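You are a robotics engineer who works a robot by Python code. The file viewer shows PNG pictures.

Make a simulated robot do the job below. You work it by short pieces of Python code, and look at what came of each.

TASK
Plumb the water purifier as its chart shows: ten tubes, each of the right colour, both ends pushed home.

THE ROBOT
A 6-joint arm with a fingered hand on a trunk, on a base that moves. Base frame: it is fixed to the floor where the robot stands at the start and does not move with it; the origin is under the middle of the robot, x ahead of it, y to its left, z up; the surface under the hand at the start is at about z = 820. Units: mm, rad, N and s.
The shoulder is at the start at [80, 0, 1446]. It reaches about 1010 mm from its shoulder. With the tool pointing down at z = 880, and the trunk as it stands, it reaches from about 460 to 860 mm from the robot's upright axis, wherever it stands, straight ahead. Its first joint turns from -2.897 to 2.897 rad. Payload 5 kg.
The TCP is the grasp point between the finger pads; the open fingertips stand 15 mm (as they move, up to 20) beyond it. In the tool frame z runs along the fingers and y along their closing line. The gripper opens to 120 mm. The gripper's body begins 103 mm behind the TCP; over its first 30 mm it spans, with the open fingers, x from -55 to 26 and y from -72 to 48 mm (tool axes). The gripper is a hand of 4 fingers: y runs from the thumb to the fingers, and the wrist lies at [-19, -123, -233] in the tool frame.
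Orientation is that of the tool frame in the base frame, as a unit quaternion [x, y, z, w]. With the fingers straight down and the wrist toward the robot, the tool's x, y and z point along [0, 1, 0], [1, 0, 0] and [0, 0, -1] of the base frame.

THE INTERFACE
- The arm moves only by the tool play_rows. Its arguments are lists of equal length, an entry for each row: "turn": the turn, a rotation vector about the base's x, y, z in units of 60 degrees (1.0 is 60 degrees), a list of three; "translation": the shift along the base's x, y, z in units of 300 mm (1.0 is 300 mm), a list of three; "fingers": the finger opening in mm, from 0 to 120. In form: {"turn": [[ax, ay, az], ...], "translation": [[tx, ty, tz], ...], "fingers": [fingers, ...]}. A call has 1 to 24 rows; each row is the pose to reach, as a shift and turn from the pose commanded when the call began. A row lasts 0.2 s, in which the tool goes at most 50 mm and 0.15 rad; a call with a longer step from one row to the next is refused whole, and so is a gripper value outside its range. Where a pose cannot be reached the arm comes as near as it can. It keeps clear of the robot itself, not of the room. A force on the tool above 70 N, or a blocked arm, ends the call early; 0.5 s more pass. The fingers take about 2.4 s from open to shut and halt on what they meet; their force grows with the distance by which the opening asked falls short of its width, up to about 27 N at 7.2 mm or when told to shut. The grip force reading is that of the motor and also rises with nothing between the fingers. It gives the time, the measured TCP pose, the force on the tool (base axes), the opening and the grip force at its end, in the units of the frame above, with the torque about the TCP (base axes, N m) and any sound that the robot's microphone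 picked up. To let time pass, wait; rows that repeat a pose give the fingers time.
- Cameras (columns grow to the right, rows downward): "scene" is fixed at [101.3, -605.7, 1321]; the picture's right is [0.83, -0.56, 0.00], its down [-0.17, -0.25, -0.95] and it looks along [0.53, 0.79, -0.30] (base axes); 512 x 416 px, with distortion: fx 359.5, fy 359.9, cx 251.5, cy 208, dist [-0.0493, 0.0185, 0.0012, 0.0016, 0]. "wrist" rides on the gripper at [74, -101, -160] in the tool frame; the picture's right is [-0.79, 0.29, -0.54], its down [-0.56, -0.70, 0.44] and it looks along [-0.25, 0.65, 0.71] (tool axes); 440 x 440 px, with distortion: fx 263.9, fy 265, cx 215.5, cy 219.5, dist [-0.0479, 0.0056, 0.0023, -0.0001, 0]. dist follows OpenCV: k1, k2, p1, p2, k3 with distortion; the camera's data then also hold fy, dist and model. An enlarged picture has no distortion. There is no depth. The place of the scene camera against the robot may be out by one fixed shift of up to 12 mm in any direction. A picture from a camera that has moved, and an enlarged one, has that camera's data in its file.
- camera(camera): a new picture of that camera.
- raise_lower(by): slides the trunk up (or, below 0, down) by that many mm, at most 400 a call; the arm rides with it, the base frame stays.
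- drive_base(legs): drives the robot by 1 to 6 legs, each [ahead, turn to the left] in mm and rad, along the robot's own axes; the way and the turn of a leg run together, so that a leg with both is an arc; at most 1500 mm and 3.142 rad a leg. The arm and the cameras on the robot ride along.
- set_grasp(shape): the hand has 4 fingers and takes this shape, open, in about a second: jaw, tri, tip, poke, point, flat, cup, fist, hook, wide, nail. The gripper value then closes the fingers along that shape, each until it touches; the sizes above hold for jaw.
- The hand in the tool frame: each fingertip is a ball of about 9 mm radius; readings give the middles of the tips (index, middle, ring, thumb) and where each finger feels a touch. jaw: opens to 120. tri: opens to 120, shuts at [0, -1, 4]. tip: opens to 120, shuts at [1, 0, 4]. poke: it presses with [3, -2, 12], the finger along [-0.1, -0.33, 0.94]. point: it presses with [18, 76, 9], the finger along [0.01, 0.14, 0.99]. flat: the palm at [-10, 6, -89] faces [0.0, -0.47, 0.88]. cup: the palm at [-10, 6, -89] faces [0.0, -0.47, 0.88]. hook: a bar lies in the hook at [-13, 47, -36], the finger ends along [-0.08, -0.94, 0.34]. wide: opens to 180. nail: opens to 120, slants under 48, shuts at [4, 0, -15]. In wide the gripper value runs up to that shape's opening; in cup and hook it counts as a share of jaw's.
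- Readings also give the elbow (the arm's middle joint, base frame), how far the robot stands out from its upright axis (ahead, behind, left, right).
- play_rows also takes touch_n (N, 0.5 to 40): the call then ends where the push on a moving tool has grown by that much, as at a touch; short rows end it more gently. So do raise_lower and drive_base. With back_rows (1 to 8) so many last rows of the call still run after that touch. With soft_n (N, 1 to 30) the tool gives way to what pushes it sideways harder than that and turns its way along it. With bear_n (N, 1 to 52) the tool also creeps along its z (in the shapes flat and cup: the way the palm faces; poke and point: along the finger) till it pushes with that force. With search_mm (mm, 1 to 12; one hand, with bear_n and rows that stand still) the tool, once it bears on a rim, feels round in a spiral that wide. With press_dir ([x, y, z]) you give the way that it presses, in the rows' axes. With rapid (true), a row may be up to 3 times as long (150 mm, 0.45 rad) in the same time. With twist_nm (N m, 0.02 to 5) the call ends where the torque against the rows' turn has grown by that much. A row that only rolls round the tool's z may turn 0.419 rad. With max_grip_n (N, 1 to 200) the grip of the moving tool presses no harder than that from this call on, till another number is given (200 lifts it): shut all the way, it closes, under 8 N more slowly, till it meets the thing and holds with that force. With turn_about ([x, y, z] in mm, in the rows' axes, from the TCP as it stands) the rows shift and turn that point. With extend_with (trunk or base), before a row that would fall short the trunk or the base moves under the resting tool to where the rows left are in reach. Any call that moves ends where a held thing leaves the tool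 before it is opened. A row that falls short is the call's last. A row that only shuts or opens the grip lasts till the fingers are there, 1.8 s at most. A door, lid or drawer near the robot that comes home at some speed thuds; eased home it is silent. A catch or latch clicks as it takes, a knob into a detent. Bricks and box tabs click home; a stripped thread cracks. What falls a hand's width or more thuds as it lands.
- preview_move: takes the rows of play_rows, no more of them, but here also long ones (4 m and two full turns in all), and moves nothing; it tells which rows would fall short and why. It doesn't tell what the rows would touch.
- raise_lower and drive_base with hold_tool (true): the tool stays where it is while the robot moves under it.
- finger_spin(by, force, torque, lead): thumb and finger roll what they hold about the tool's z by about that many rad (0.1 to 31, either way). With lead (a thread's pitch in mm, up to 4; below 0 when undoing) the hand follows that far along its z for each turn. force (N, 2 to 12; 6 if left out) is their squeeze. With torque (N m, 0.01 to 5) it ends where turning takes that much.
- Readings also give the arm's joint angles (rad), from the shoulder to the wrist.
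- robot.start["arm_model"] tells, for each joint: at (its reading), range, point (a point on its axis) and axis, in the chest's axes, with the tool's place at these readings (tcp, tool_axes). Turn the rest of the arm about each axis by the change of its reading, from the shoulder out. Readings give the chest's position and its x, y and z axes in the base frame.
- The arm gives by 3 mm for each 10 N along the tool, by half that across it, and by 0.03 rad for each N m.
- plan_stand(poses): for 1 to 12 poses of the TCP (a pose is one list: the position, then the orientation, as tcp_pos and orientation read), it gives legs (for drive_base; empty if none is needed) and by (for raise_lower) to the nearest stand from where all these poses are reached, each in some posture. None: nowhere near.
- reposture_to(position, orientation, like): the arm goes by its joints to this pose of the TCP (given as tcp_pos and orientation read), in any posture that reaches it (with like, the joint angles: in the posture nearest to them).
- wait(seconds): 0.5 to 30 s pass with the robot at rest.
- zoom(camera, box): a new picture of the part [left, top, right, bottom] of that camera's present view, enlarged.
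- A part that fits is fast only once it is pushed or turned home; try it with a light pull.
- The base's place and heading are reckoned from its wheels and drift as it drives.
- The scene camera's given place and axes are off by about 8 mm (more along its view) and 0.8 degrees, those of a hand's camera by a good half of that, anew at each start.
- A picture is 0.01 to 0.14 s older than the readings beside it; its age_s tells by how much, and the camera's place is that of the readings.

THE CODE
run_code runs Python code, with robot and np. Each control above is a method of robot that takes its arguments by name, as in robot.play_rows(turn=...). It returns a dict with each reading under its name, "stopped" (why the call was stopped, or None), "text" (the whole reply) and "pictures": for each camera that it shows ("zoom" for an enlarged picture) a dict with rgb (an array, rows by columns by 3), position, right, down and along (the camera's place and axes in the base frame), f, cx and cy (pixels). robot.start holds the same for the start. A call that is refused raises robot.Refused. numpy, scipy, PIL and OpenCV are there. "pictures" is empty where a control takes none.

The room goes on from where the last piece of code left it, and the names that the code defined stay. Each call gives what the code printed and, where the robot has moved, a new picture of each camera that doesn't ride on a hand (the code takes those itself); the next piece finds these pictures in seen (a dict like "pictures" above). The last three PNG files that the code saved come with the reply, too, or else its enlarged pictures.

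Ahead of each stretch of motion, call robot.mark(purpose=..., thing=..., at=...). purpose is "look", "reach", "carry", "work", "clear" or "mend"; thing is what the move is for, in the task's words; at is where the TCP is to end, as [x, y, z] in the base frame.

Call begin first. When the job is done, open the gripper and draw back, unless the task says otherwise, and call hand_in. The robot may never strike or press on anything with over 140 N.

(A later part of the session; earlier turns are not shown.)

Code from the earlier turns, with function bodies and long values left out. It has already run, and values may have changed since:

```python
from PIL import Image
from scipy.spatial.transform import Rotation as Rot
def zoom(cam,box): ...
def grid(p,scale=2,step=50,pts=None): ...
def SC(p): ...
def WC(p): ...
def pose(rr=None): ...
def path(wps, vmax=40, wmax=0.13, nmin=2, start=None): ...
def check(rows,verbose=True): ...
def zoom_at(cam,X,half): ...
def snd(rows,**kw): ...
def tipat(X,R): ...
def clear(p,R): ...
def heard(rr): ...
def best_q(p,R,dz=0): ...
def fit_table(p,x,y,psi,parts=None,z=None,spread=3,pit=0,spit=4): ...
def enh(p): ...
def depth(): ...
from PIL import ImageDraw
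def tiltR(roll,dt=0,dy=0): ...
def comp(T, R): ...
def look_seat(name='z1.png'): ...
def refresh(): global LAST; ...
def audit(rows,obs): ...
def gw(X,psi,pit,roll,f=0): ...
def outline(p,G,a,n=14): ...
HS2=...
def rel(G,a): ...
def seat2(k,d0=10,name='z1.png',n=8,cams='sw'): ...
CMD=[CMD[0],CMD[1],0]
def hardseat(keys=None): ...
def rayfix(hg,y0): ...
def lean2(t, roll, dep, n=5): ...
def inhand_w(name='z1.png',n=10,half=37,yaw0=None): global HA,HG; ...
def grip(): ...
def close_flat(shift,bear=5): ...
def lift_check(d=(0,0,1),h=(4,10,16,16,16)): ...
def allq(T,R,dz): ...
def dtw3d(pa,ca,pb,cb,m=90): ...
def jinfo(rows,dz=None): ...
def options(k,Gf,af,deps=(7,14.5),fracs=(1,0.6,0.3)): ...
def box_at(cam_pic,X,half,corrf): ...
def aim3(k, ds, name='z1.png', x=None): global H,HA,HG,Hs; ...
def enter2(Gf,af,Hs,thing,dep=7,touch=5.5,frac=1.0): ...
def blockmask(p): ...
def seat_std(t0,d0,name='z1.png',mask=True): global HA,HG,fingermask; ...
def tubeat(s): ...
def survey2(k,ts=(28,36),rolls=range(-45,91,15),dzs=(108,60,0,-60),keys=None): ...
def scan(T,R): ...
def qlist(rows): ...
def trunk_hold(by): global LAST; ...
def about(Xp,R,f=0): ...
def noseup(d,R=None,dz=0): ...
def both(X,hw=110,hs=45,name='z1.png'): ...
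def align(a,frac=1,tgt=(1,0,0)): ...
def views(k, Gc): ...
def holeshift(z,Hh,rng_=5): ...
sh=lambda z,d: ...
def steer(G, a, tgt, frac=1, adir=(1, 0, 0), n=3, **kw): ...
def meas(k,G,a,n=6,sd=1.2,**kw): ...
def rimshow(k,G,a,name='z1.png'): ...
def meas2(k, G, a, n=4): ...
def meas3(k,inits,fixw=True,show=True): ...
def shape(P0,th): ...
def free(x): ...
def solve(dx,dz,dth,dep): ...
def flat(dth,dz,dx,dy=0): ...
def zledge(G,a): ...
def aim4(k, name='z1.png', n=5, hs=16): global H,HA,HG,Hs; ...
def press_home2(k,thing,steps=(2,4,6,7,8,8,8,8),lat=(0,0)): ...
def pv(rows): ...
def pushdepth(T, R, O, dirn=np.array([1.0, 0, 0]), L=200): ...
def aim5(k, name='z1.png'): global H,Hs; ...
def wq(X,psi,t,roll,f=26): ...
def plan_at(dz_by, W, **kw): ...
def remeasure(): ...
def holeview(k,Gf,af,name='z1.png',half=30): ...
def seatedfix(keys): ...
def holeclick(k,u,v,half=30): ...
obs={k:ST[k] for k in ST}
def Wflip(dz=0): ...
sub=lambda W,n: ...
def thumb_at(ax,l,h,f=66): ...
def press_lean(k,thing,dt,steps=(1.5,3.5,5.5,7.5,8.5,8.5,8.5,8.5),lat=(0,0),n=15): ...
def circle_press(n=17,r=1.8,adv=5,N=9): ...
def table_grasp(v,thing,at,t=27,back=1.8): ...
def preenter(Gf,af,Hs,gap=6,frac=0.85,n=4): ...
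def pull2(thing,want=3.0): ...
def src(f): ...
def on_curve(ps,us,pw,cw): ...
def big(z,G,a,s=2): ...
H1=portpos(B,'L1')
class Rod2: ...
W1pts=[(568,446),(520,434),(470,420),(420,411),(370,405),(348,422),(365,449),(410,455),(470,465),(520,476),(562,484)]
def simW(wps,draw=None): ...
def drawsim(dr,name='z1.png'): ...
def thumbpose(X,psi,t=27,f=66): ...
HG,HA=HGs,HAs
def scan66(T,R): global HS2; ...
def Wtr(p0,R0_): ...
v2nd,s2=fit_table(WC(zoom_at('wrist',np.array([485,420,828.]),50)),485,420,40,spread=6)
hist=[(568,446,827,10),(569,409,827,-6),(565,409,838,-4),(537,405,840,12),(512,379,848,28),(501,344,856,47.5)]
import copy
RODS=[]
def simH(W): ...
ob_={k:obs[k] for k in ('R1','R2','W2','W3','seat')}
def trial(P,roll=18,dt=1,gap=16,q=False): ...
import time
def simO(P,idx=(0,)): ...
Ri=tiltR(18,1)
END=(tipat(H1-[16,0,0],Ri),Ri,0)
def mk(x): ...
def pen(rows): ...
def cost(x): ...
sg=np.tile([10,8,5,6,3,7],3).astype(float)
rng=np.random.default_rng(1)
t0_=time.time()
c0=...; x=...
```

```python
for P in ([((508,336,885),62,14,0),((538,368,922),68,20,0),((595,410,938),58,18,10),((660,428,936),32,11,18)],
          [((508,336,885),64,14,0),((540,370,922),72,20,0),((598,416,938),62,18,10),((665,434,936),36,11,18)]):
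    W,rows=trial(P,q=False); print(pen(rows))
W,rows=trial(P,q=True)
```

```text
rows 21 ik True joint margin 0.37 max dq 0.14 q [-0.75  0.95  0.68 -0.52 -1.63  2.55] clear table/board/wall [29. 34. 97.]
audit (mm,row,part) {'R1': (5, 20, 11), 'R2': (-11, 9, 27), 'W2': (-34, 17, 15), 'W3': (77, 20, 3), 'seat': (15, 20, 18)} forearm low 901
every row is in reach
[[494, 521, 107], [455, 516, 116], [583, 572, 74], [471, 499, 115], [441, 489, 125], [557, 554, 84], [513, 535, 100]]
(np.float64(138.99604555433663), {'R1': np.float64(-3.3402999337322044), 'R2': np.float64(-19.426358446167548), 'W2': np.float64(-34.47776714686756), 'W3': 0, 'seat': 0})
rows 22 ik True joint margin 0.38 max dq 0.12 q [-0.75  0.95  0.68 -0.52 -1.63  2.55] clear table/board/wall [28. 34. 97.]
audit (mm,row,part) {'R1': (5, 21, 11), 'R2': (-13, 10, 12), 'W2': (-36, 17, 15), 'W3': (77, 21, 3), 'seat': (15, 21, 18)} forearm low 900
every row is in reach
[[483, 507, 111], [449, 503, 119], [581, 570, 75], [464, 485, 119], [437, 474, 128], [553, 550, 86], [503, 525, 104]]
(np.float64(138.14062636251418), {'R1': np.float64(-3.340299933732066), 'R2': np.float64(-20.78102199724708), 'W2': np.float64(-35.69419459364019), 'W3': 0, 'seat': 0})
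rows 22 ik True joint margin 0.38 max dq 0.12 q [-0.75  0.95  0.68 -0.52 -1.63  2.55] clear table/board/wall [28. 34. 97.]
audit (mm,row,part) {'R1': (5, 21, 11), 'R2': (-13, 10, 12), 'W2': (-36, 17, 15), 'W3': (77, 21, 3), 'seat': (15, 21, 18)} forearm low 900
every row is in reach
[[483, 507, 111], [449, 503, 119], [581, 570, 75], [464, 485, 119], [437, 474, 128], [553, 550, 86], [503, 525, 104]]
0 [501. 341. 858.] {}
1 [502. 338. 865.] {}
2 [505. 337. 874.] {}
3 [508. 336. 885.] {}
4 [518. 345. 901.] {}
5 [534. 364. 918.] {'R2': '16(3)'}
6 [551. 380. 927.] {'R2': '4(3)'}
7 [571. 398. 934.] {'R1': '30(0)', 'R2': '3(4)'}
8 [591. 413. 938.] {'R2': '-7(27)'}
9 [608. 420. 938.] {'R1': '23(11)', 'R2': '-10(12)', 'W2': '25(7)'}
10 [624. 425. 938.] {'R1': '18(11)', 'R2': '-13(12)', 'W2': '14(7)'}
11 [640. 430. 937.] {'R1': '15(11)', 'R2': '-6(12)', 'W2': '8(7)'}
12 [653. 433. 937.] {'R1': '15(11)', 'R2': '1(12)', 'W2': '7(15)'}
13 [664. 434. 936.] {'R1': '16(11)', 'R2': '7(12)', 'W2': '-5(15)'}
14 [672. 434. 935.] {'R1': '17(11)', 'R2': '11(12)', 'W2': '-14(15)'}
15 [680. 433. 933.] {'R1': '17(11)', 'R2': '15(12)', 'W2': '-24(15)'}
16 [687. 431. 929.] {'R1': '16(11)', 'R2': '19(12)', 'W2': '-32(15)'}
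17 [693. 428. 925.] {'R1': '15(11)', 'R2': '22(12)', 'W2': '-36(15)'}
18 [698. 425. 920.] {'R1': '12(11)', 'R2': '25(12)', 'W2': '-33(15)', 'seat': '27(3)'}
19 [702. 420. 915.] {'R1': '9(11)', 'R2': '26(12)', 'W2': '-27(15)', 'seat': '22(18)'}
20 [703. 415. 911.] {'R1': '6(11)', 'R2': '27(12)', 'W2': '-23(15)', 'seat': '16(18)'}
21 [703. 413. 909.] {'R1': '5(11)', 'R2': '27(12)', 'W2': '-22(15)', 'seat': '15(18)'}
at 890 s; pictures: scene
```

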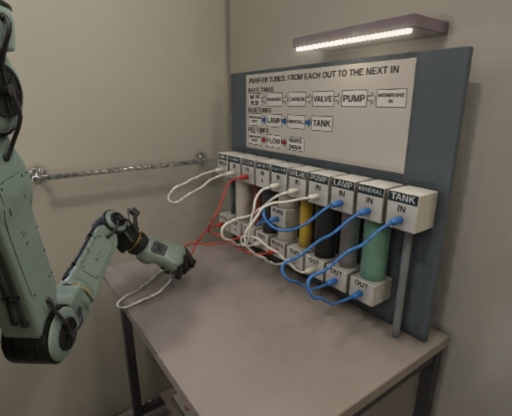

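```python
def mk(x):
    return [((508,337,885),62,14,0),((540,x[0],x[1]),x[2],x[3],x[4]),((598,x[5],x[6]),x[7],x[8],x[9]),((662,x[10],x[11]),x[12],x[13],x[14])]
def cost(x):
    P=mk(x); rows=path([gw(*p) for p in P]+[END],vmax=26,wmax=0.1); s,o=pen(rows); y=simO(P)[0]
    return s*0.4+max(0,y[3]-508)*0.8+len(rows)*1.5+((x[[3,8,13]]-[20,18,10])**2).sum()*0.04+max(0,x[10]-430)*0.5+max(0,x[11]-940)*0.5
x=np.array([372,922,70,20,-6, 418,936,58,18,-6, 430,932,32,10,10.]); sg=np.tile([7,5,6,3,7],3).astype(float); c0=cost(x); print(c0); t0_=time.time()
while time.time()-t0_<45:
    xn=x+sg*rng.normal(size=15)*(rng.random(15)<0.35); c=cost(xn)
    if c<c0: x,c0=xn,c
print(c0,x.round().reshape(3,5)); W,rows=trial(mk(x),q=True)
```

```text
76.66619645398231
57.41219821211922 [[383. 925.  75.  19.   1.]
 [421. 933.  50.  18.  -2.]
 [430. 961.  40.  10.   4.]]
rows 22 ik True joint margin 0.35 max dq 0.13 q [-0.75  0.95  0.68 -0.52 -1.63  2.55] clear table/board/wall [29. 34. 97.]
audit (mm,row,part) {'R1': (5, 21, 11), 'R2': (5, 12, 12), 'W2': (-24, 19, 15), 'W3': (77, 21, 3), 'seat': (15, 21, 18)} forearm low 901
every row is in reach
[[484, 506, 111], [451, 504, 119], [587, 567, 73], [468, 489, 117], [438, 474, 128], [556, 547, 85], [504, 521, 104]]
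0 [501. 342. 860.] {}
1 [503. 339. 867.] {}
2 [506. 337. 879.] {}
3 [511. 340. 892.] {}
4 [523. 359. 910.] {'R2': '29(3)'}
5 [537. 380. 923.] {'R2': '14(3)'}
6 [549. 391. 927.] {'R2': '15(26)'}
7 [560. 401. 928.] {'R1': '29(0)', 'R2': '15(26)'}
8 [572. 409. 929.] {'R1': '26(0)', 'R2': '17(26)'}
9 [585. 416. 931.] {'R1': '26(0)', 'R2': '19(26)'}
10 [601. 422. 934.] {'R1': '29(23)', 'R2': '20(4)', 'W2': '26(7)'}
11 [627. 426. 945.] {'R2': '10(12)', 'W2': '6(7)'}
12 [654. 429. 958.] {'R2': '5(12)', 'W2': '-1(14)'}
13 [667. 430. 961.] {'R2': '8(12)', 'W2': '-7(14)'}
14 [676. 430. 960.] {'R2': '11(12)', 'W2': '-9(14)'}
15 [683. 429. 959.] {'R2': '15(12)', 'W2': '-8(14)'}
16 [690. 428. 955.] {'R2': '18(12)', 'W2': '-10(15)'}
17 [696. 426. 949.] {'R2': '21(12)', 'W2': '-15(15)'}
18 [700. 423. 939.] {'R1': '28(11)', 'R2': '24(12)', 'W2': '-19(15)'}
19 [702. 419. 926.] {'R1': '17(11)', 'R2': '26(12)', 'W2': '-24(15)', 'seat': '25(18)'}
20 [703. 415. 915.] {'R1': '9(11)', 'R2': '27(12)', 'W2': '-23(15)', 'seat': '17(18)'}
21 [703. 413. 909.] {'R1': '5(11)', 'R2': '27(12)', 'W2': '-22(15)', 'seat': '15(18)'}
at 890 s; pictures: scene
```

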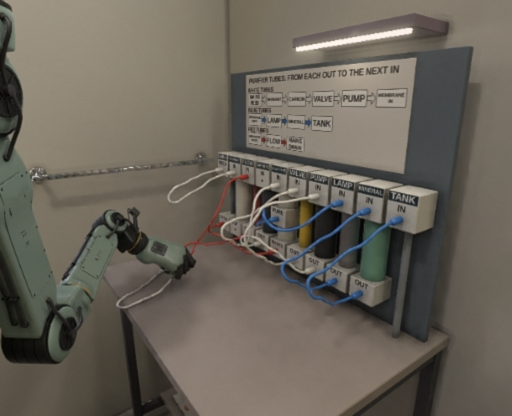

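```python
P=[((508,337,885),62,14,0),((540,382,924),72,20,0),((598,420,934),54,19,-2),((660,429,946),36,15,6)]
W,rows=trial(P,roll=18,dt=2,gap=20); assert len(rows)<=24
H=H1
rr=snd(rows)
if rr['stopped'] or rr['finger_gap']<1: raise RuntimeError('stop')
refresh(); Gf,af=aim5('L1'); holeview('L1',Gf,af,'z2.png'); options('L1',Gf,af)
zs=SC(zoom('scene',[110,140,290,286])); Image.fromarray(enh(zs)).resize((1024,832),Image.BICUBIC).save('z3.png')
```

```text
rows 21 ik True joint margin 0.36 max dq 0.12 q [-0.76  0.93  0.72 -0.53 -1.64  2.56] clear table/board/wall [29. 41. 96.]
audit (mm,row,part) {'R1': (3, 20, 11), 'R2': (2, 11, 12), 'W2': (-27, 17, 15), 'W3': (78, 20, 3), 'seat': (19, 20, 18)} forearm low 901
every row is in reach
[[489, 514, 109], [453, 510, 117], [583, 569, 74], [470, 495, 116], [439, 482, 126], [555, 550, 85], [507, 528, 102]]
t 894.5 {'stopped': None, 'tcp_pos': [698.6, 414.2, 900.7], 'wrist_force': [-0.1, 0.6, 0.3], 'ft_torque': [0.02, -0.05, 0.01], 'finger_gap': 6.6, 'grasp_force': 19.8} tips [5.3, 10.4, -14.5] [4.9, -15.3, -16.9]
   touch: [[4.9, 4.8, -11.0], -, -, [4.8, -9.0, -12.9]] | joints allow a turn about the tool's z of: [0.524, -5.236]
holes [('L1', 0.79, [0.1, 0.0])] fix [-1.13 -0.29 -0.21] [ 0.    0.   -0.02] sd [0.44 0.51 1.44]
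in hand G [ 4.84 -0.61 -8.6 ] t/yaw 18.0/1.4 inliers 119/134 others [(80, '9.3/-4.5', -4.2)] | tip [731.87 409.65 914.52] axis [ 0.98 -0.12  0.14]
in hand [ 4.8 -0.6 -8.6] t 18.0 yaw 1.4 back 3.3 off 6.2
TIP-HOLE [-18.46  -3.65   4.86] axis deg [-6.67  8.16] seen ['L1']
camera [ 697.54  458.5  1097.05]
1 7 [ 81.7  -6.5 108.1] [(18, -6.5), (0, 15.2), (5, 16.9)] seat 5(3) ([-0.7, 1.13, 0.34, -0.44, -1.5, 2.44], 0.31)
1 14.5 [ 81.7 -14.  108.1] [(18, -14.0), (0, 7.7), (5, 9.5)] seat 3(3) None
0.6 7 [ 77.2   2.8 102.1] [(18, 2.8), (0, 16.1), (5, 16.2)] seat 4(18) ([-0.72, 1.1, 0.4, -0.47, -1.51, 2.5], 0.37)
0.6 14.5 [ 77.2  -4.7 102.1] [(18, -4.7), (0, 8.6), (5, 8.7)] seat 2(3) None
0.3 7 [73.8  9.6 97.2] [(18, 9.8), (5, 15.6), (0, 16.7)] seat 3(18) ([-0.73, 1.08, 0.41, -0.5, -1.5, 2.56], 0.38)
0.3 14.5 [73.8  2.1 97.2] [(18, 2.3), (5, 8.1), (0, 9.2)] seat 3(18) None
at 899 s; pictures: scene, z1.png, z2.png, z3.png
```

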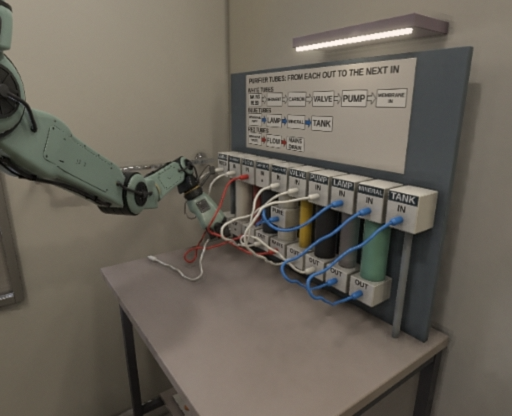

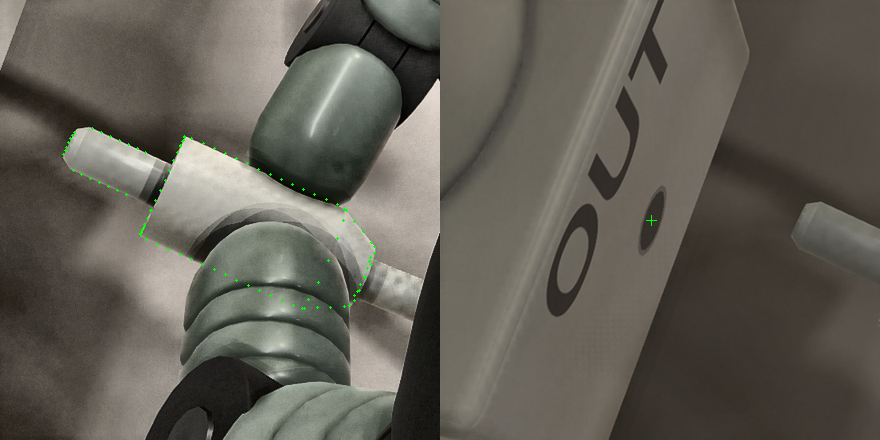

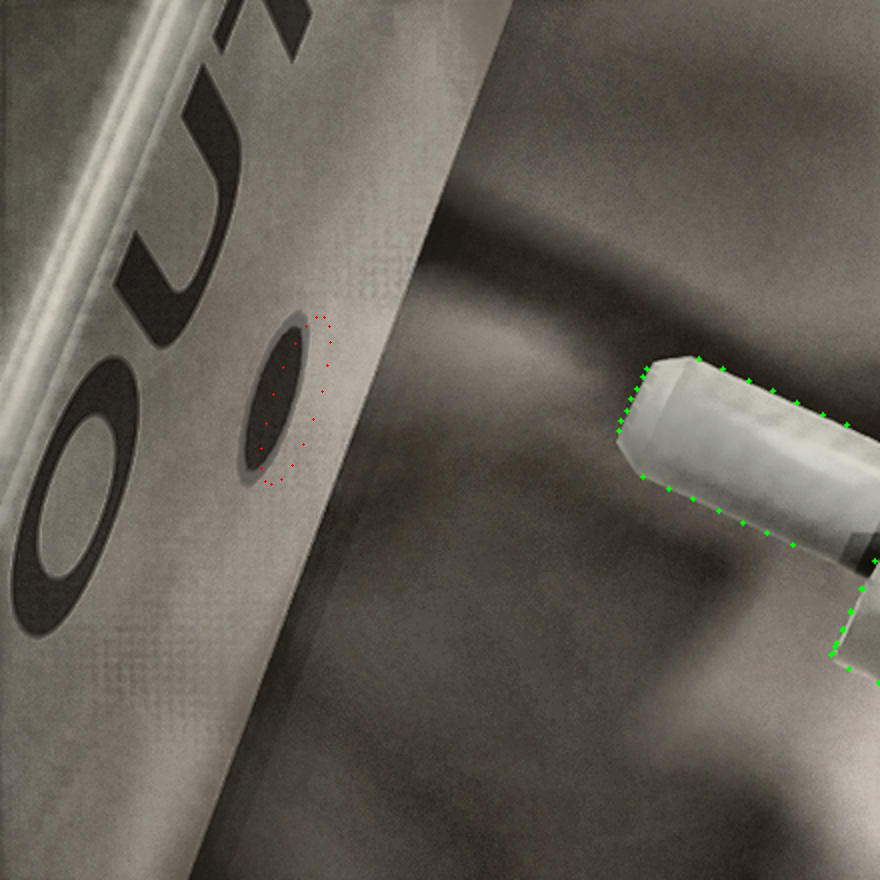

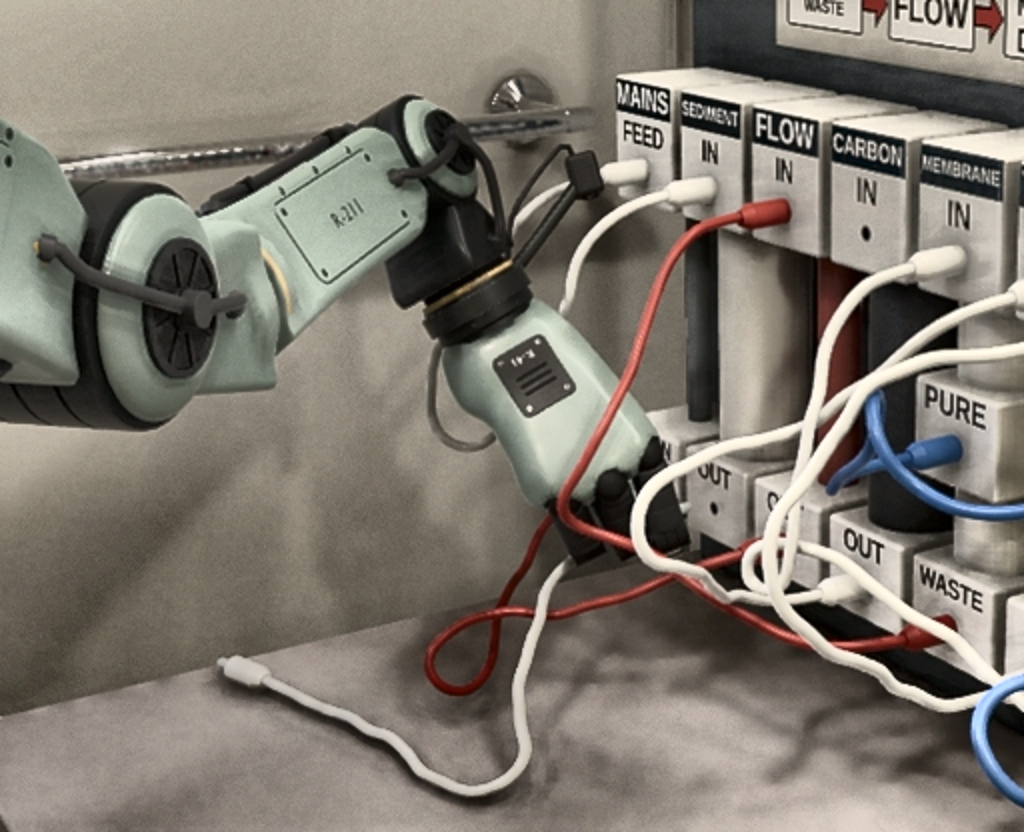

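```python
Hs=holeclick('L1',273,399); S=hardseat()
def dseat(T,R,n=3):
    C=T+HS2[:,:3]@R.T; d=(np.linalg.norm(C[:,None]-S[None,:,:3],axis=2)-S[None,:,3]-HS2[:,3:4]).min(1); return [(int(i),round(float(d[i]),1)) for i in np.argsort(d)[:n]]
for roll in (16,18,20):
  for dt in (3.5,5,7):
    R=tiltR(roll,dt); Rb=tiltR(roll,0); Th=Hs+[14.5-30,0,0]-R@HG; Te=tipat(Hs+[6,0,0],R)
    print(roll,dt,'entry',np.round(clear(Te,R))[1],'home',np.round(clear(Th,R))[1],dseat(Th,R),[(dz,b[0][2],b[1]) for dz in (-94,-110,-125,-140) for b in [best_q(Th+[4,0,0],R,dz)] if b])
print(pv([(CMD[0]+[dx,0,0],CMD[1],0) for dx in (10,20,30,36,42)]))
```

```text
hole shift [1.09 0.32 0.23]
16 3.5 entry 4.0 home -4.0 [(18, -1.3), (3, 4.9), (20, 10.0)] [(-125, 0.34, 0.31), (-140, 0.44, 0.41)]
16 5 entry 9.0 home 0.0 [(18, -1.2), (3, 4.9), (20, 12.6)] [(-110, 0.27, 0.24), (-125, 0.42, 0.39), (-140, 0.5, 0.41)]
16 7 entry 15.0 home 7.0 [(18, -1.0), (3, 4.8), (20, 16.8)] [(-110, 0.41, 0.37), (-125, 0.5, 0.45), (-140, 0.56, 0.4)]
18 3.5 entry 4.0 home -4.0 [(3, 2.5), (18, 6.1), (20, 16.2)] [(-110, 0.39, 0.36), (-125, 0.48, 0.44), (-140, 0.55, 0.39)]
18 5 entry 9.0 home 0.0 [(3, 2.5), (18, 6.3), (2, 17.3)] [(-94, 0.33, 0.3), (-110, 0.46, 0.42), (-125, 0.53, 0.43), (-140, 0.59, 0.39)]
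18 7 entry 15.0 home 7.0 [(3, 2.5), (18, 6.4), (2, 17.3)] [(-94, 0.43, 0.39), (-110, 0.52, 0.48), (-125, 0.58, 0.43), (-140, 0.63, 0.39)]
20 3.5 entry 4.0 home -4.0 [(3, 0.2), (18, 13.6), (2, 17.0)] [(-94, 0.42, 0.39), (-110, 0.51, 0.47), (-125, 0.57, 0.42), (-140, 0.62, 0.38)]
20 5 entry 9.0 home 0.0 [(3, 0.2), (18, 13.8), (2, 17.1)] [(-94, 0.48, 0.44), (-110, 0.56, 0.46), (-125, 0.61, 0.42), (-140, 0.66, 0.38)]
20 7 entry 15.0 home 7.0 [(3, 0.3), (18, 13.9), (2, 17.1)] [(-94, 0.53, 0.5), (-110, 0.6, 0.46), (-125, 0.65, 0.42), (-140, 0.7, 0.38)]
would fall short: row 5 (row 5: the arm is stretched; short by 3.0 mm and 0.0 rad; the last pose is in reach with the trunk moved by -50.0 mm; with extend_with the robot looks for a place from which t
at 899 s; pictures: scene, 2666_zoom.png
```

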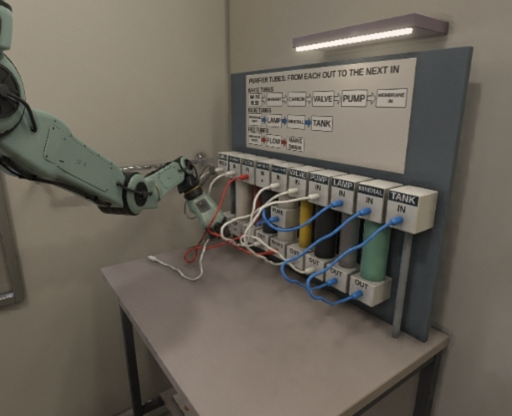

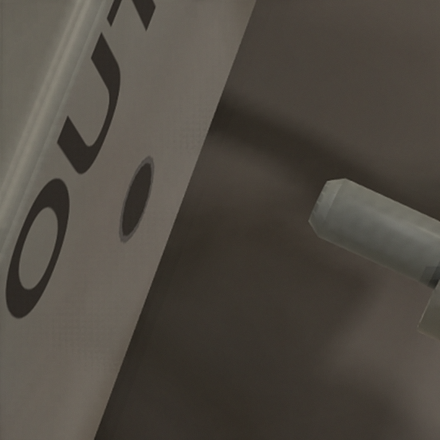

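```python
robot.mark(purpose='work',thing='white plug into SEDIMENT OUT',at=(pose()[0]+[31,3,-3]).tolist())
trunk_hold(-30); refresh()
R1_=tiltR(18,4); T1=tipat(Hs-[6,0,0],R1_); Tc,Rc=comp(T1,R1_)
rows=path([(Tc,Rc,0)],vmax=8,wmax=0.05); assert check(rows); audit(rows,ob_); print(pv(rows))
rr=snd(rows+[rows[-1]]); zw,Gf,af=remeasure(); grip(); print('tip-hole',Gf+30*af-Hs,np.degrees(af[1:])); holeview('L1',Gf,af,'z1.png')
Image.fromarray(enh(zoom_at('scene',H1-[20,20,-5],22))).resize((1024,832),Image.BICUBIC).save('z2.png')
```

```text
t 899.7 {'stopped': None, 'tcp_pos': [698.4, 414.3, 901.1], 'wrist_force': [-0.2, 0.7, -0.5], 'ft_torque': [-0.02, -0.07, 0.02], 'finger_gap': 5.2, 'grasp_force': 26.8} tips [5.3, 10.4, -14.5] [4.9, -15.3, -16.9]
   touch: [[2.7, 4.9, -9.8], -, -, [4.4, -9.0, -10.9]]
rows 5 ik True joint margin 0.29 max dq 0.04 q [-0.73  0.98  0.73 -0.48 -1.69  2.39] clear table/board/wall [75. 18. 96.]
audit (mm,row,part) {'R1': (5, 0, 11), 'R2': (27, 0, 12), 'W2': (-23, 4, 15), 'W3': (75, 4, 3), 'seat': (6, 4, 18)} forearm low 1041
every row is in reach
t 902.7 {'stopped': None, 'tcp_pos': [711.9, 415.2, 898.0], 'wrist_force': [-0.7, 0.6, -0.9], 'ft_torque': [-0.04, -0.17, 0.02], 'finger_gap': 5.2, 'grasp_force': 26.8} tips [5.3, 10.4, -14.5] [4.9, -15.1, -16.6]
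   touch: [[3.0, 4.2, -9.7], -, -, [4.3, -9.6, -11.8]] | joints allow a turn about the tool's z of: [0.349, -4.363]
in hand G [ 4.68 -0.63 -8.64] t/yaw 18.2/1.3 inliers 105/134 others [(91, '23.2/4.3', -7.5), (66, '10.0/-4.4', -4.0)] | tip [743.75 413.94 909.9 ] axis [ 1.   -0.02  0.06]
in hand [ 4.7 -0.6 -8.6] t 18.2 yaw 1.3 back 3.1 off 6.2
tip-hole [-6.54  0.62  0.23] [-1.01  3.63]
camera [ 719.31  459.34 1094.92]
at 903 s; pictures: scene, z1.png, z2.png
```

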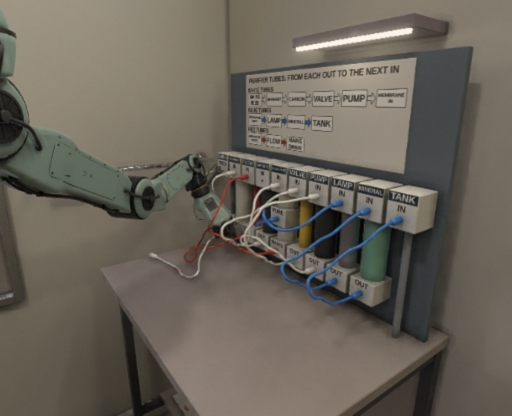

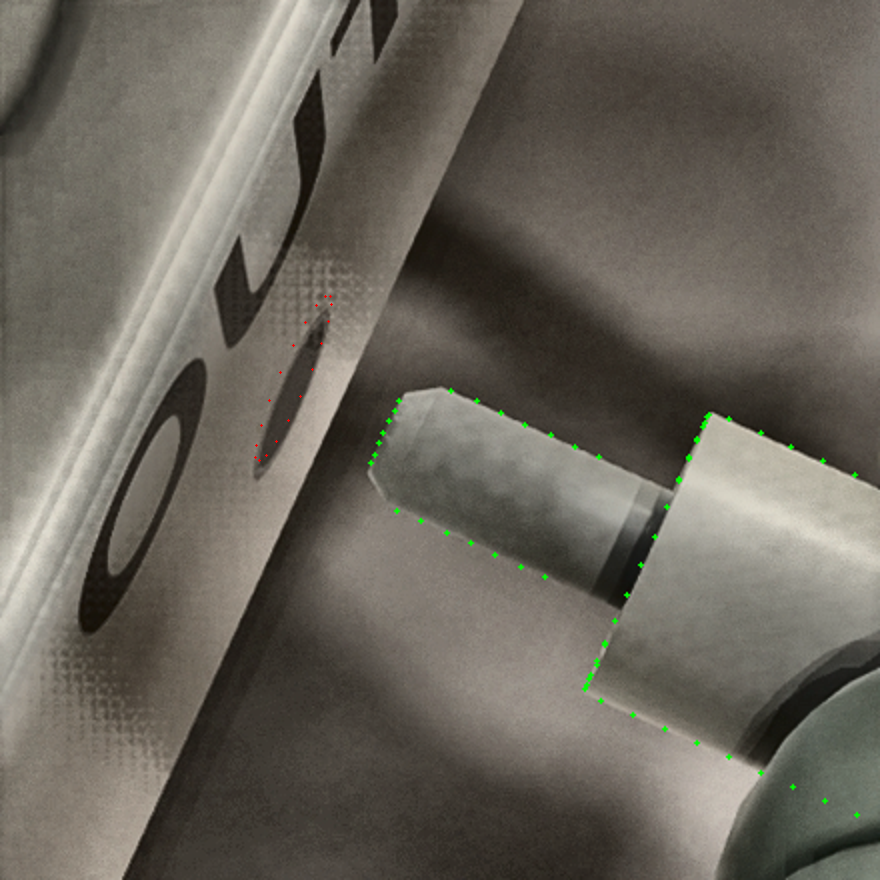

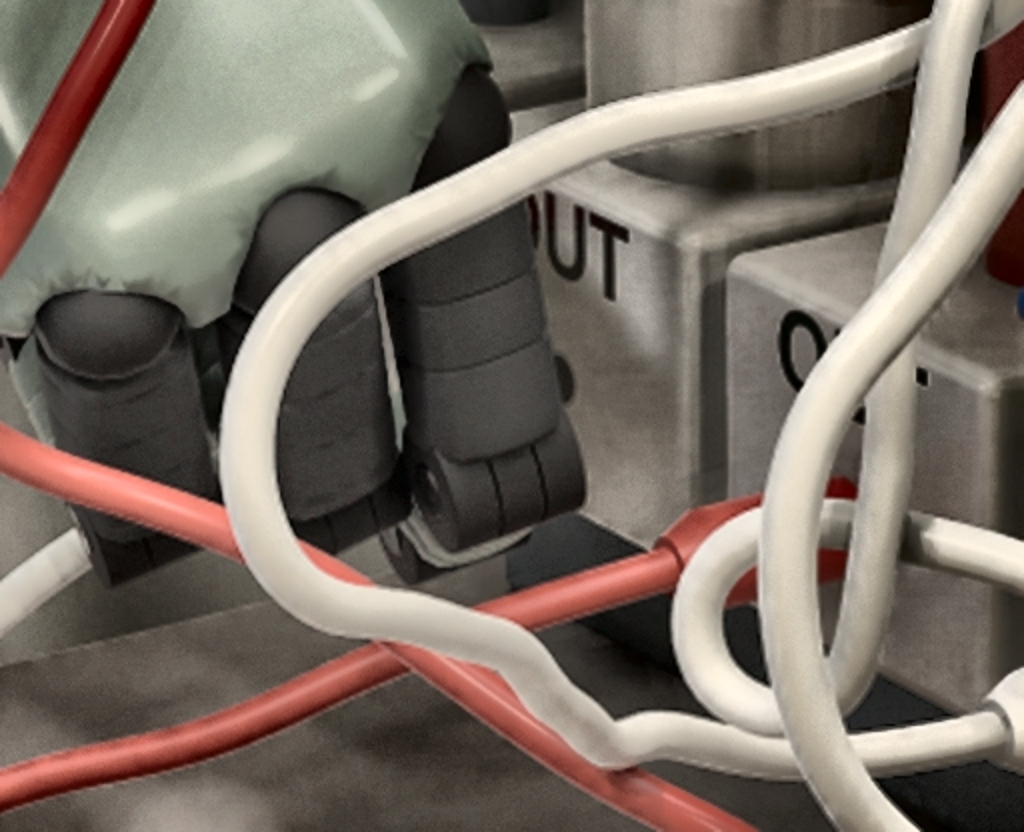

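```python
Hs=holeclick('L1',294,393)
rr=enter2(Gf,af,Hs,'white plug into SEDIMENT OUT',dep=6.0,touch=5.5,frac=0.02); look_seat()
Image.fromarray(enh(zoom_at('scene',np.array([690,460,1090.]),30))).resize((1024,832),Image.BICUBIC).save('z2.png')
```

```text
hole shift [-0.29  0.65 -0.21]
clearance at entry [ 76.2   6.4 105.9] home [ 76.2  -2.1 105.9] seated 1(3)
t 904.5 {'stopped': None, 'tcp_pos': [721.3, 415.1, 897.4], 'wrist_force': [-2.3, -1.6, -2.7], 'ft_torque': [0.0, -0.13, -0.03], 'finger_gap': 4.2, 'grasp_force': 27.7} tips [5.3, 10.4, -14.5] [3.7, -15.6, -15.9]
   touch: [[4.0, 4.6, -10.8], -, -, [4.3, -8.2, -10.3]] | joints allow a turn about the tool's z of: [0.175, -4.189]
depth by hand 4.5 tip-hole [ 4.52 -0.6   1.16]
at 905 s; pictures: scene, z1.png, z2.png
```

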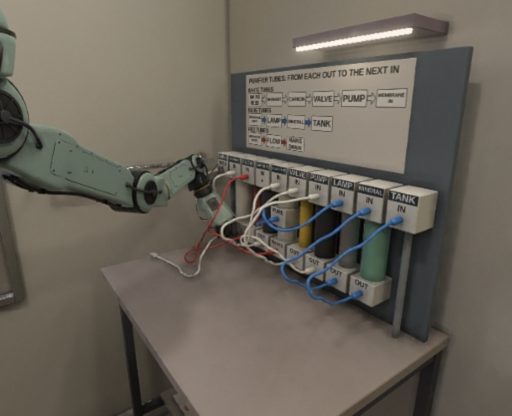

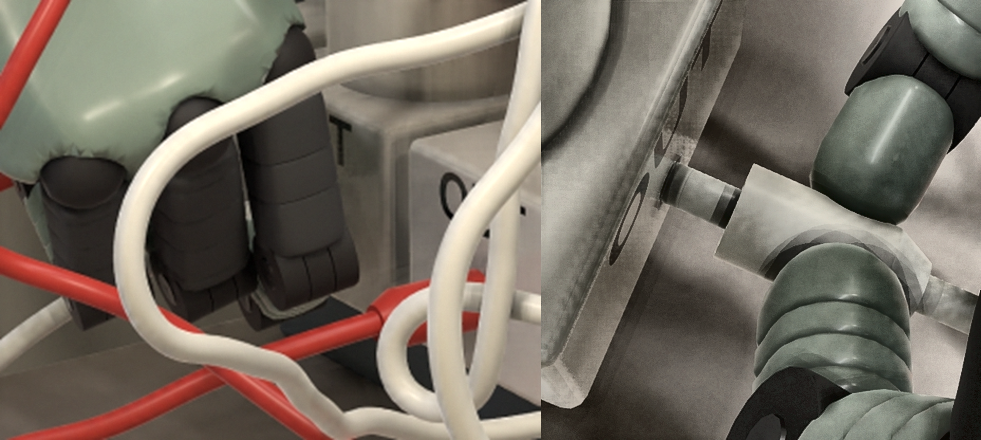

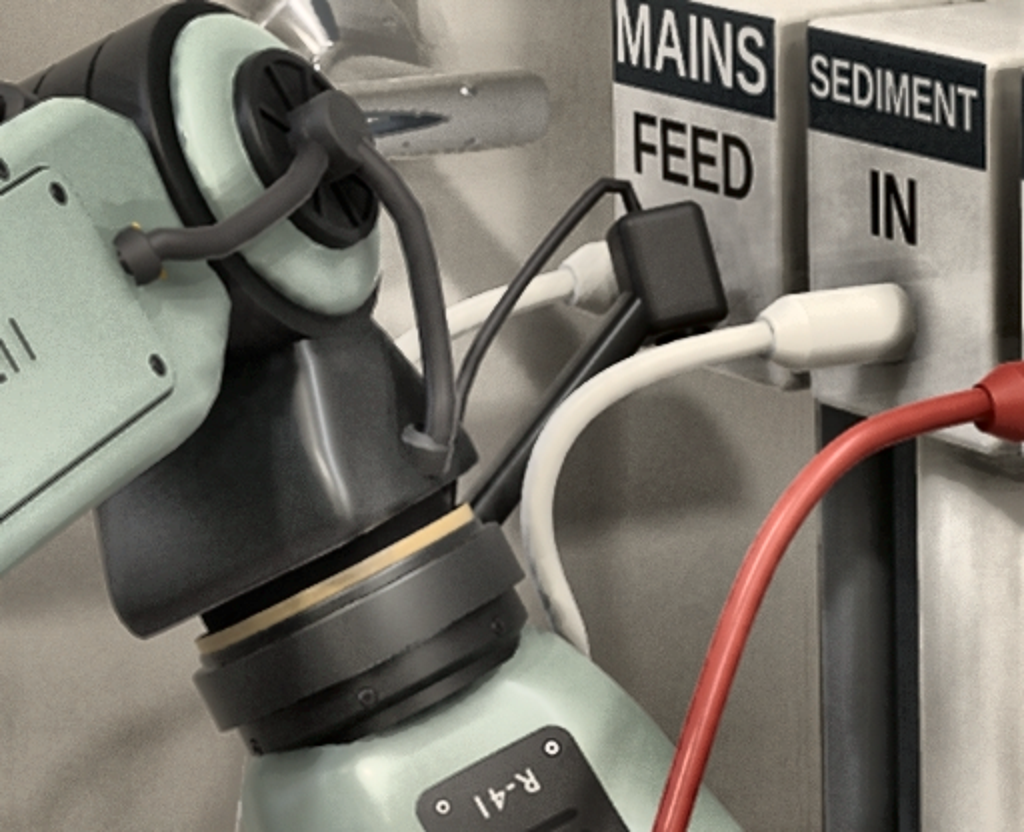

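```python
p0,R0_=CMD[0].copy(),CMD[1].copy(); pv_=HG-1.0*HA; rows=[]; l=np.array([0,-0.5,-0.8])
for dx,dt in ((1.5,0.6),(3.5,1.6),(5.5,2.8),(7.5,3.8),(9,4.2),(9.5,4.2),(9.5,4.2),(9.5,4.2)):
    R=R0_@Rot.from_rotvec([0,np.radians(dt),0]).as_matrix(); rows.append((p0+(R0_-R)@pv_+l+[dx,0,0],R,0)); print(np.round(clear(*rows[-1][:2])[1],1),dseat(*rows[-1][:2],2),end='; ')
print(pv(rows+[(rows[-1][0]+[6,0,0],rows[-1][1],0)]))
rr=snd(rows,bear_n=15,press_dir=[1,0,0]); print('depth %.1f'%depth()); ok=heard(rr); print(ok); look_seat()
Image.fromarray(enh(zoom_at('scene',np.array([720,460,1100.]),20))).resize((1024,832),Image.BICUBIC).save('z2.png')
```

```text
6.8 [(3, 2.7), (18, 5.2)]; 7.8 [(3, 2.1), (18, 5.3)]; 9.5 [(3, 1.5), (18, 5.4)]; 10.6 [(3, 0.7), (18, 5.5)]; 10.0 [(3, 0.0), (18, 5.5)]; 9.5 [(3, -0.2), (18, 5.4)]; 9.5 [(3, -0.2), (18, 5.4)]; 9.5 [(3, -0.2), (18, 5.4)]; every row is in reach
t 906.3 {'stopped': None, 'tcp_pos': [727.3, 415.3, 897.6], 'wrist_force': [-17.0, -2.8, -1.1], 'ft_torque': [0.02, -0.18, -0.11], 'finger_gap': 3.9, 'grasp_force': 27.2} tips [6.2, 10.9, -14.0] [2.0, -13.7, -16.8]
   mean force: [-16.12, -3.46, -0.18] | touch: [[4.9, 6.5, -9.1], -, -, [3.2, -7.8, -10.5]] | joints allow a turn about the tool's z of: [0.175, -4.189]
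depth 8.6
False
at 906 s; pictures: scene, z1.png, z2.png
```

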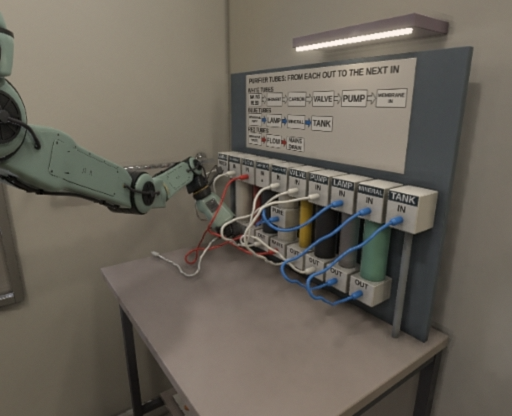

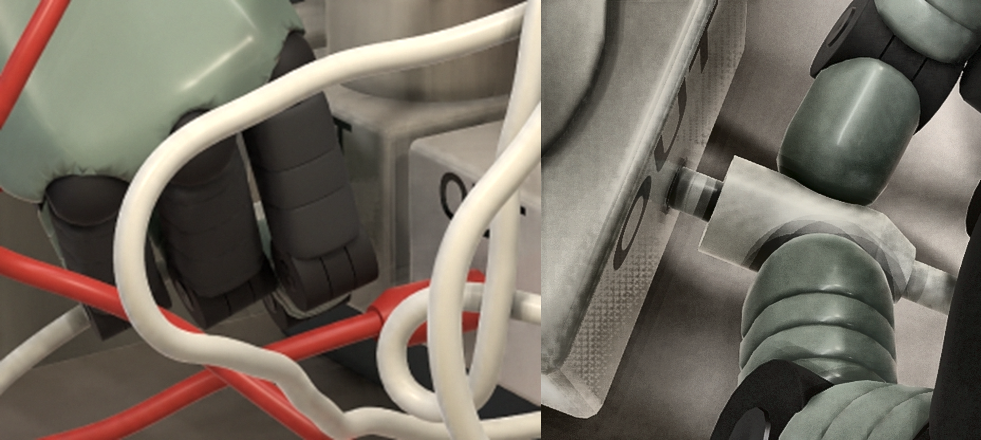

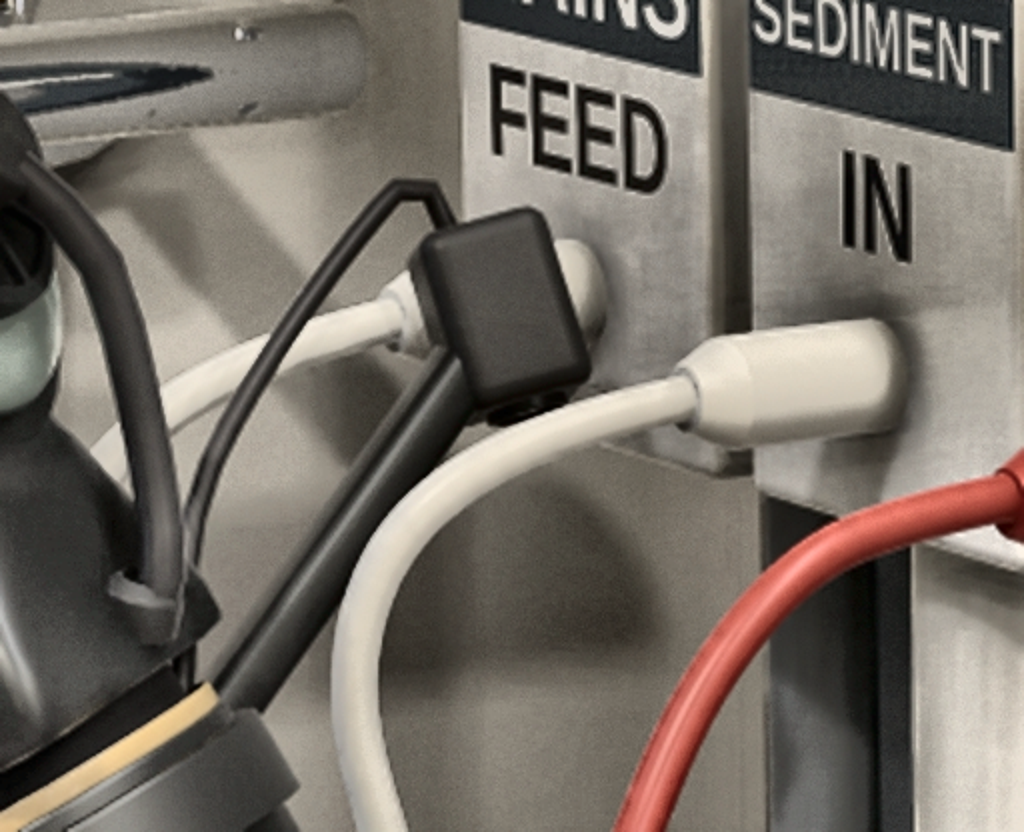

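```python
HG0,HA0=HG.copy(),HA.copy(); zw,Gf,af=remeasure(); grip(); print('tip-hole',Gf+30*af-Hs,'mouth offset',Gf+af*(Hs[0]-Gf[0])/af[0]-Hs, np.degrees(af[1:])); big(zw,Gf,af).save('z1.png'); print(clear(*pose()),dseat(*pose()),CMD[0]-pose()[0])
```

```text
in hand G [ 2.41  0.17 -8.74] t/yaw 19.9/-1.1 inliers 106/133 others [(91, '23.9/1.7', -6.3), (74, '10.9/-7.1', -4.8)] | tip [756.36 412.66 908.17] axis [0.99 0.01 0.11]
in hand [ 2.4  0.2 -8.7] t 19.9 yaw -1.1 back 1.2 off 6.8
tip-hole [ 7.46 -0.98 -1.06] mouth offset [ 0.   -1.05 -1.87] [0.52 6.15]
(np.float64(72.27869657423867), np.float64(14.355996358495076), np.float64(103.90918201791987)) [(3, 2.2), (18, 5.4), (2, 17.2)] [-0.84 -0.01  1.08]
at 906 s; pictures: z1.png
```

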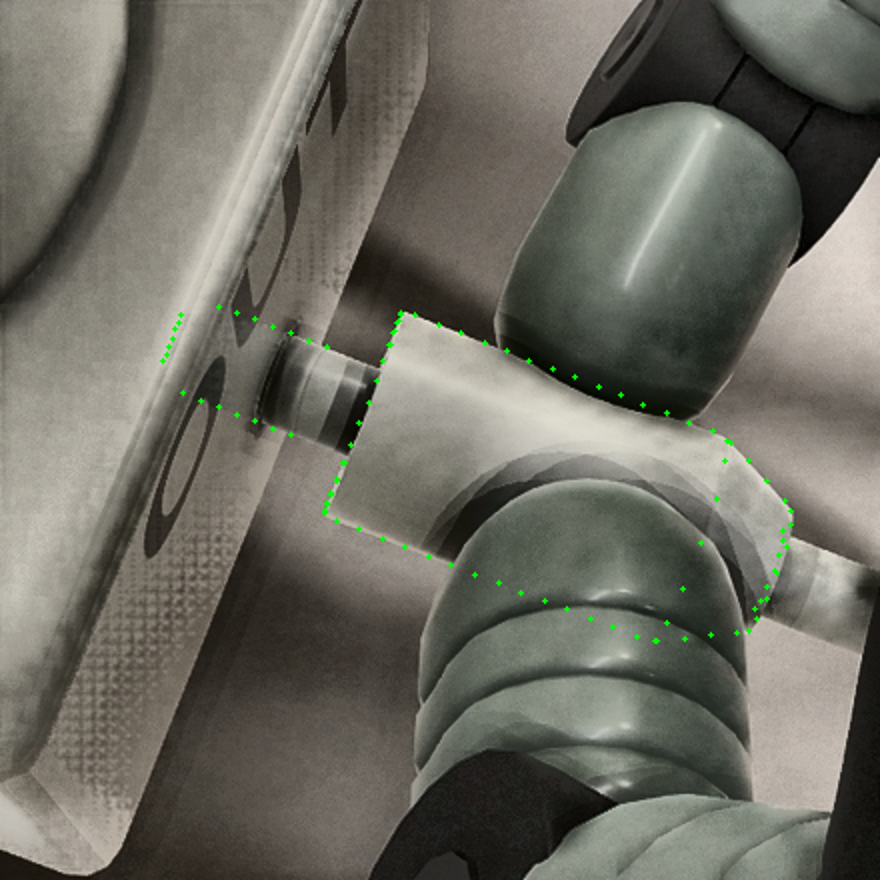

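```python
p0,R0_=CMD[0].copy(),CMD[1].copy(); pv_=HG.copy(); c=np.array([0,-1.0,1.0]); rows=[]
angs=np.linspace(np.pi,-np.pi,8)  # start toward -y, go over the top
for i,t in enumerate(list(angs)+[None]*3):
    R=R0_@Rot.from_rotvec([0,np.radians(-1.3*min(1,(i+1)/3)),0]).as_matrix(); o=c+(1.3*np.array([0,np.cos(t),np.sin(t)]) if t is not None else 0)
    rows.append((p0+(R0_-R)@pv_+o+[5*min(1,(i+1)/5),0,0],R,0))
print([round(float(clear(p+[2,0,0],R)[1]),1) for p,R,f in rows],[dseat(p,R,1)[0][1] for p,R,f in rows])
rr=snd(rows,bear_n=17,press_dir=[1,0,0]); print('depth %.1f'%depth()); ok=heard(rr); print(ok,clear(*pose()),dseat(*pose())); look_seat()
Image.fromarray(enh(zoom_at('scene',np.array([720,460,1100.]),20))).resize((1024,832),Image.BICUBIC).save('z2.png')
```

```text
[10.5, 8.1, 5.8, 4.8, 3.8, 3.8, 3.8, 3.8, 3.8, 3.8, 3.8] [2.8, 3.5, 3.5, 2.8, 1.5, 0.6, 0.4, 1.0, 1.5, 1.5, 1.5]
t 908.7 {'stopped': None, 'tcp_pos': [729.6, 413.2, 898.8], 'wrist_force': [-16.7, -2.2, 1.5], 'ft_torque': [0.01, -0.22, -0.1], 'finger_gap': 3.6, 'grasp_force': 26.7} tips [6.3, 12.4, -13.3] [0.2, -14.3, -17.0]
   mean force: [-17.27, -2.16, 0.22] | touch: [[5.5, 5.4, -9.3], -, -, [2.2, -7.9, -10.1]] | joints allow a turn about the tool's z of: [0.175, -4.189]
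depth 9.2
False (np.float64(75.46379277587448), np.float64(8.812362665348815), np.float64(106.55072747235607)) [(3, 2.6), (18, 7.9), (2, 14.9)]
at 912 s; pictures: scene, z1.png, z2.png
```

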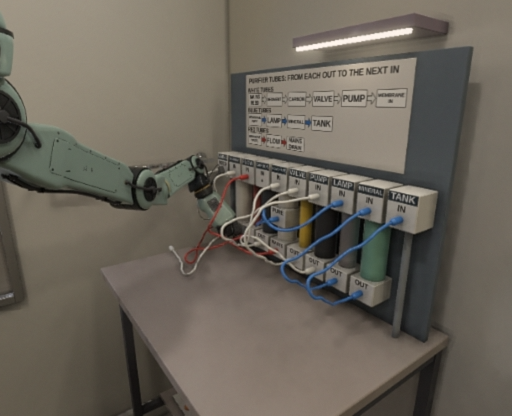

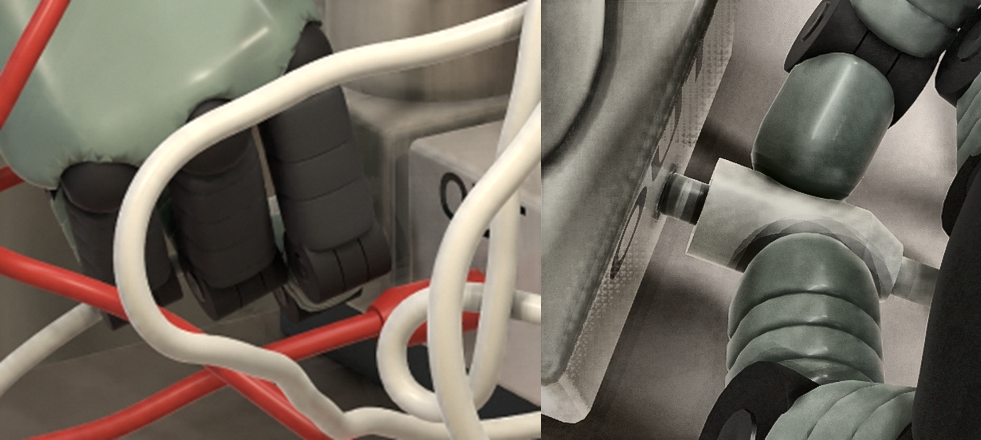

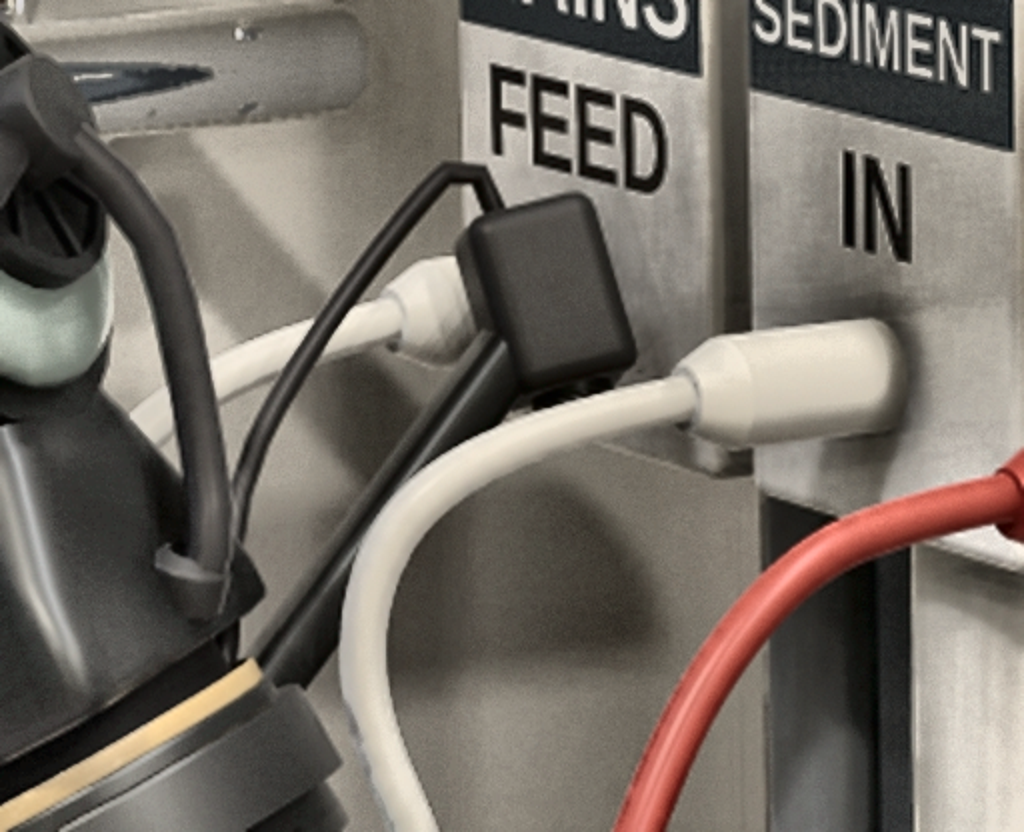

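```python
zw,Gf,af=remeasure(); grip(); print('tip-hole',Gf+30*af-Hs,'mouth offset',Gf+af*(Hs[0]-Gf[0])/af[0]-Hs, np.degrees(af[1:])); 
zc=WC(zoom_at('wrist',Gf+14*af,36)); im=Image.fromarray(enh(zc)).resize((1100,1100),Image.BICUBIC); d=ImageDraw.Draw(im)
for u,v_ in outline(zc,Gf,af)[0]*2.5+0.75: d.ellipse([u-1.5,v_-1.5,u+1.5,v_+1.5],fill=(0,255,0))
im.save('z1.png'); print(zc['position'])
zs=SC(zoom('scene',[130,190,250,287])); grid(dict(rgb=enh(zs)),2,50).save('z2.png')
```

```text
in hand G [-0.29  1.44 -7.79] t/yaw 22.5/-1.4 inliers 89/132 others [(62, '12.4/-8.0', -5.1), (58, '16.9/-5.0', -6.5)] | tip [758.1  413.18 906.06] axis [1.   0.03 0.05]
in hand [-0.3  1.4 -7.8] t 22.5 yaw -1.4 back -0.7 off 8.6
tip-hole [ 9.19 -0.46 -3.17] mouth offset [ 0.   -0.74 -3.6 ] [1.75 2.67]
[ 731.13  458.73 1094.93]
at 912 s; pictures: z1.png, z2.png
```

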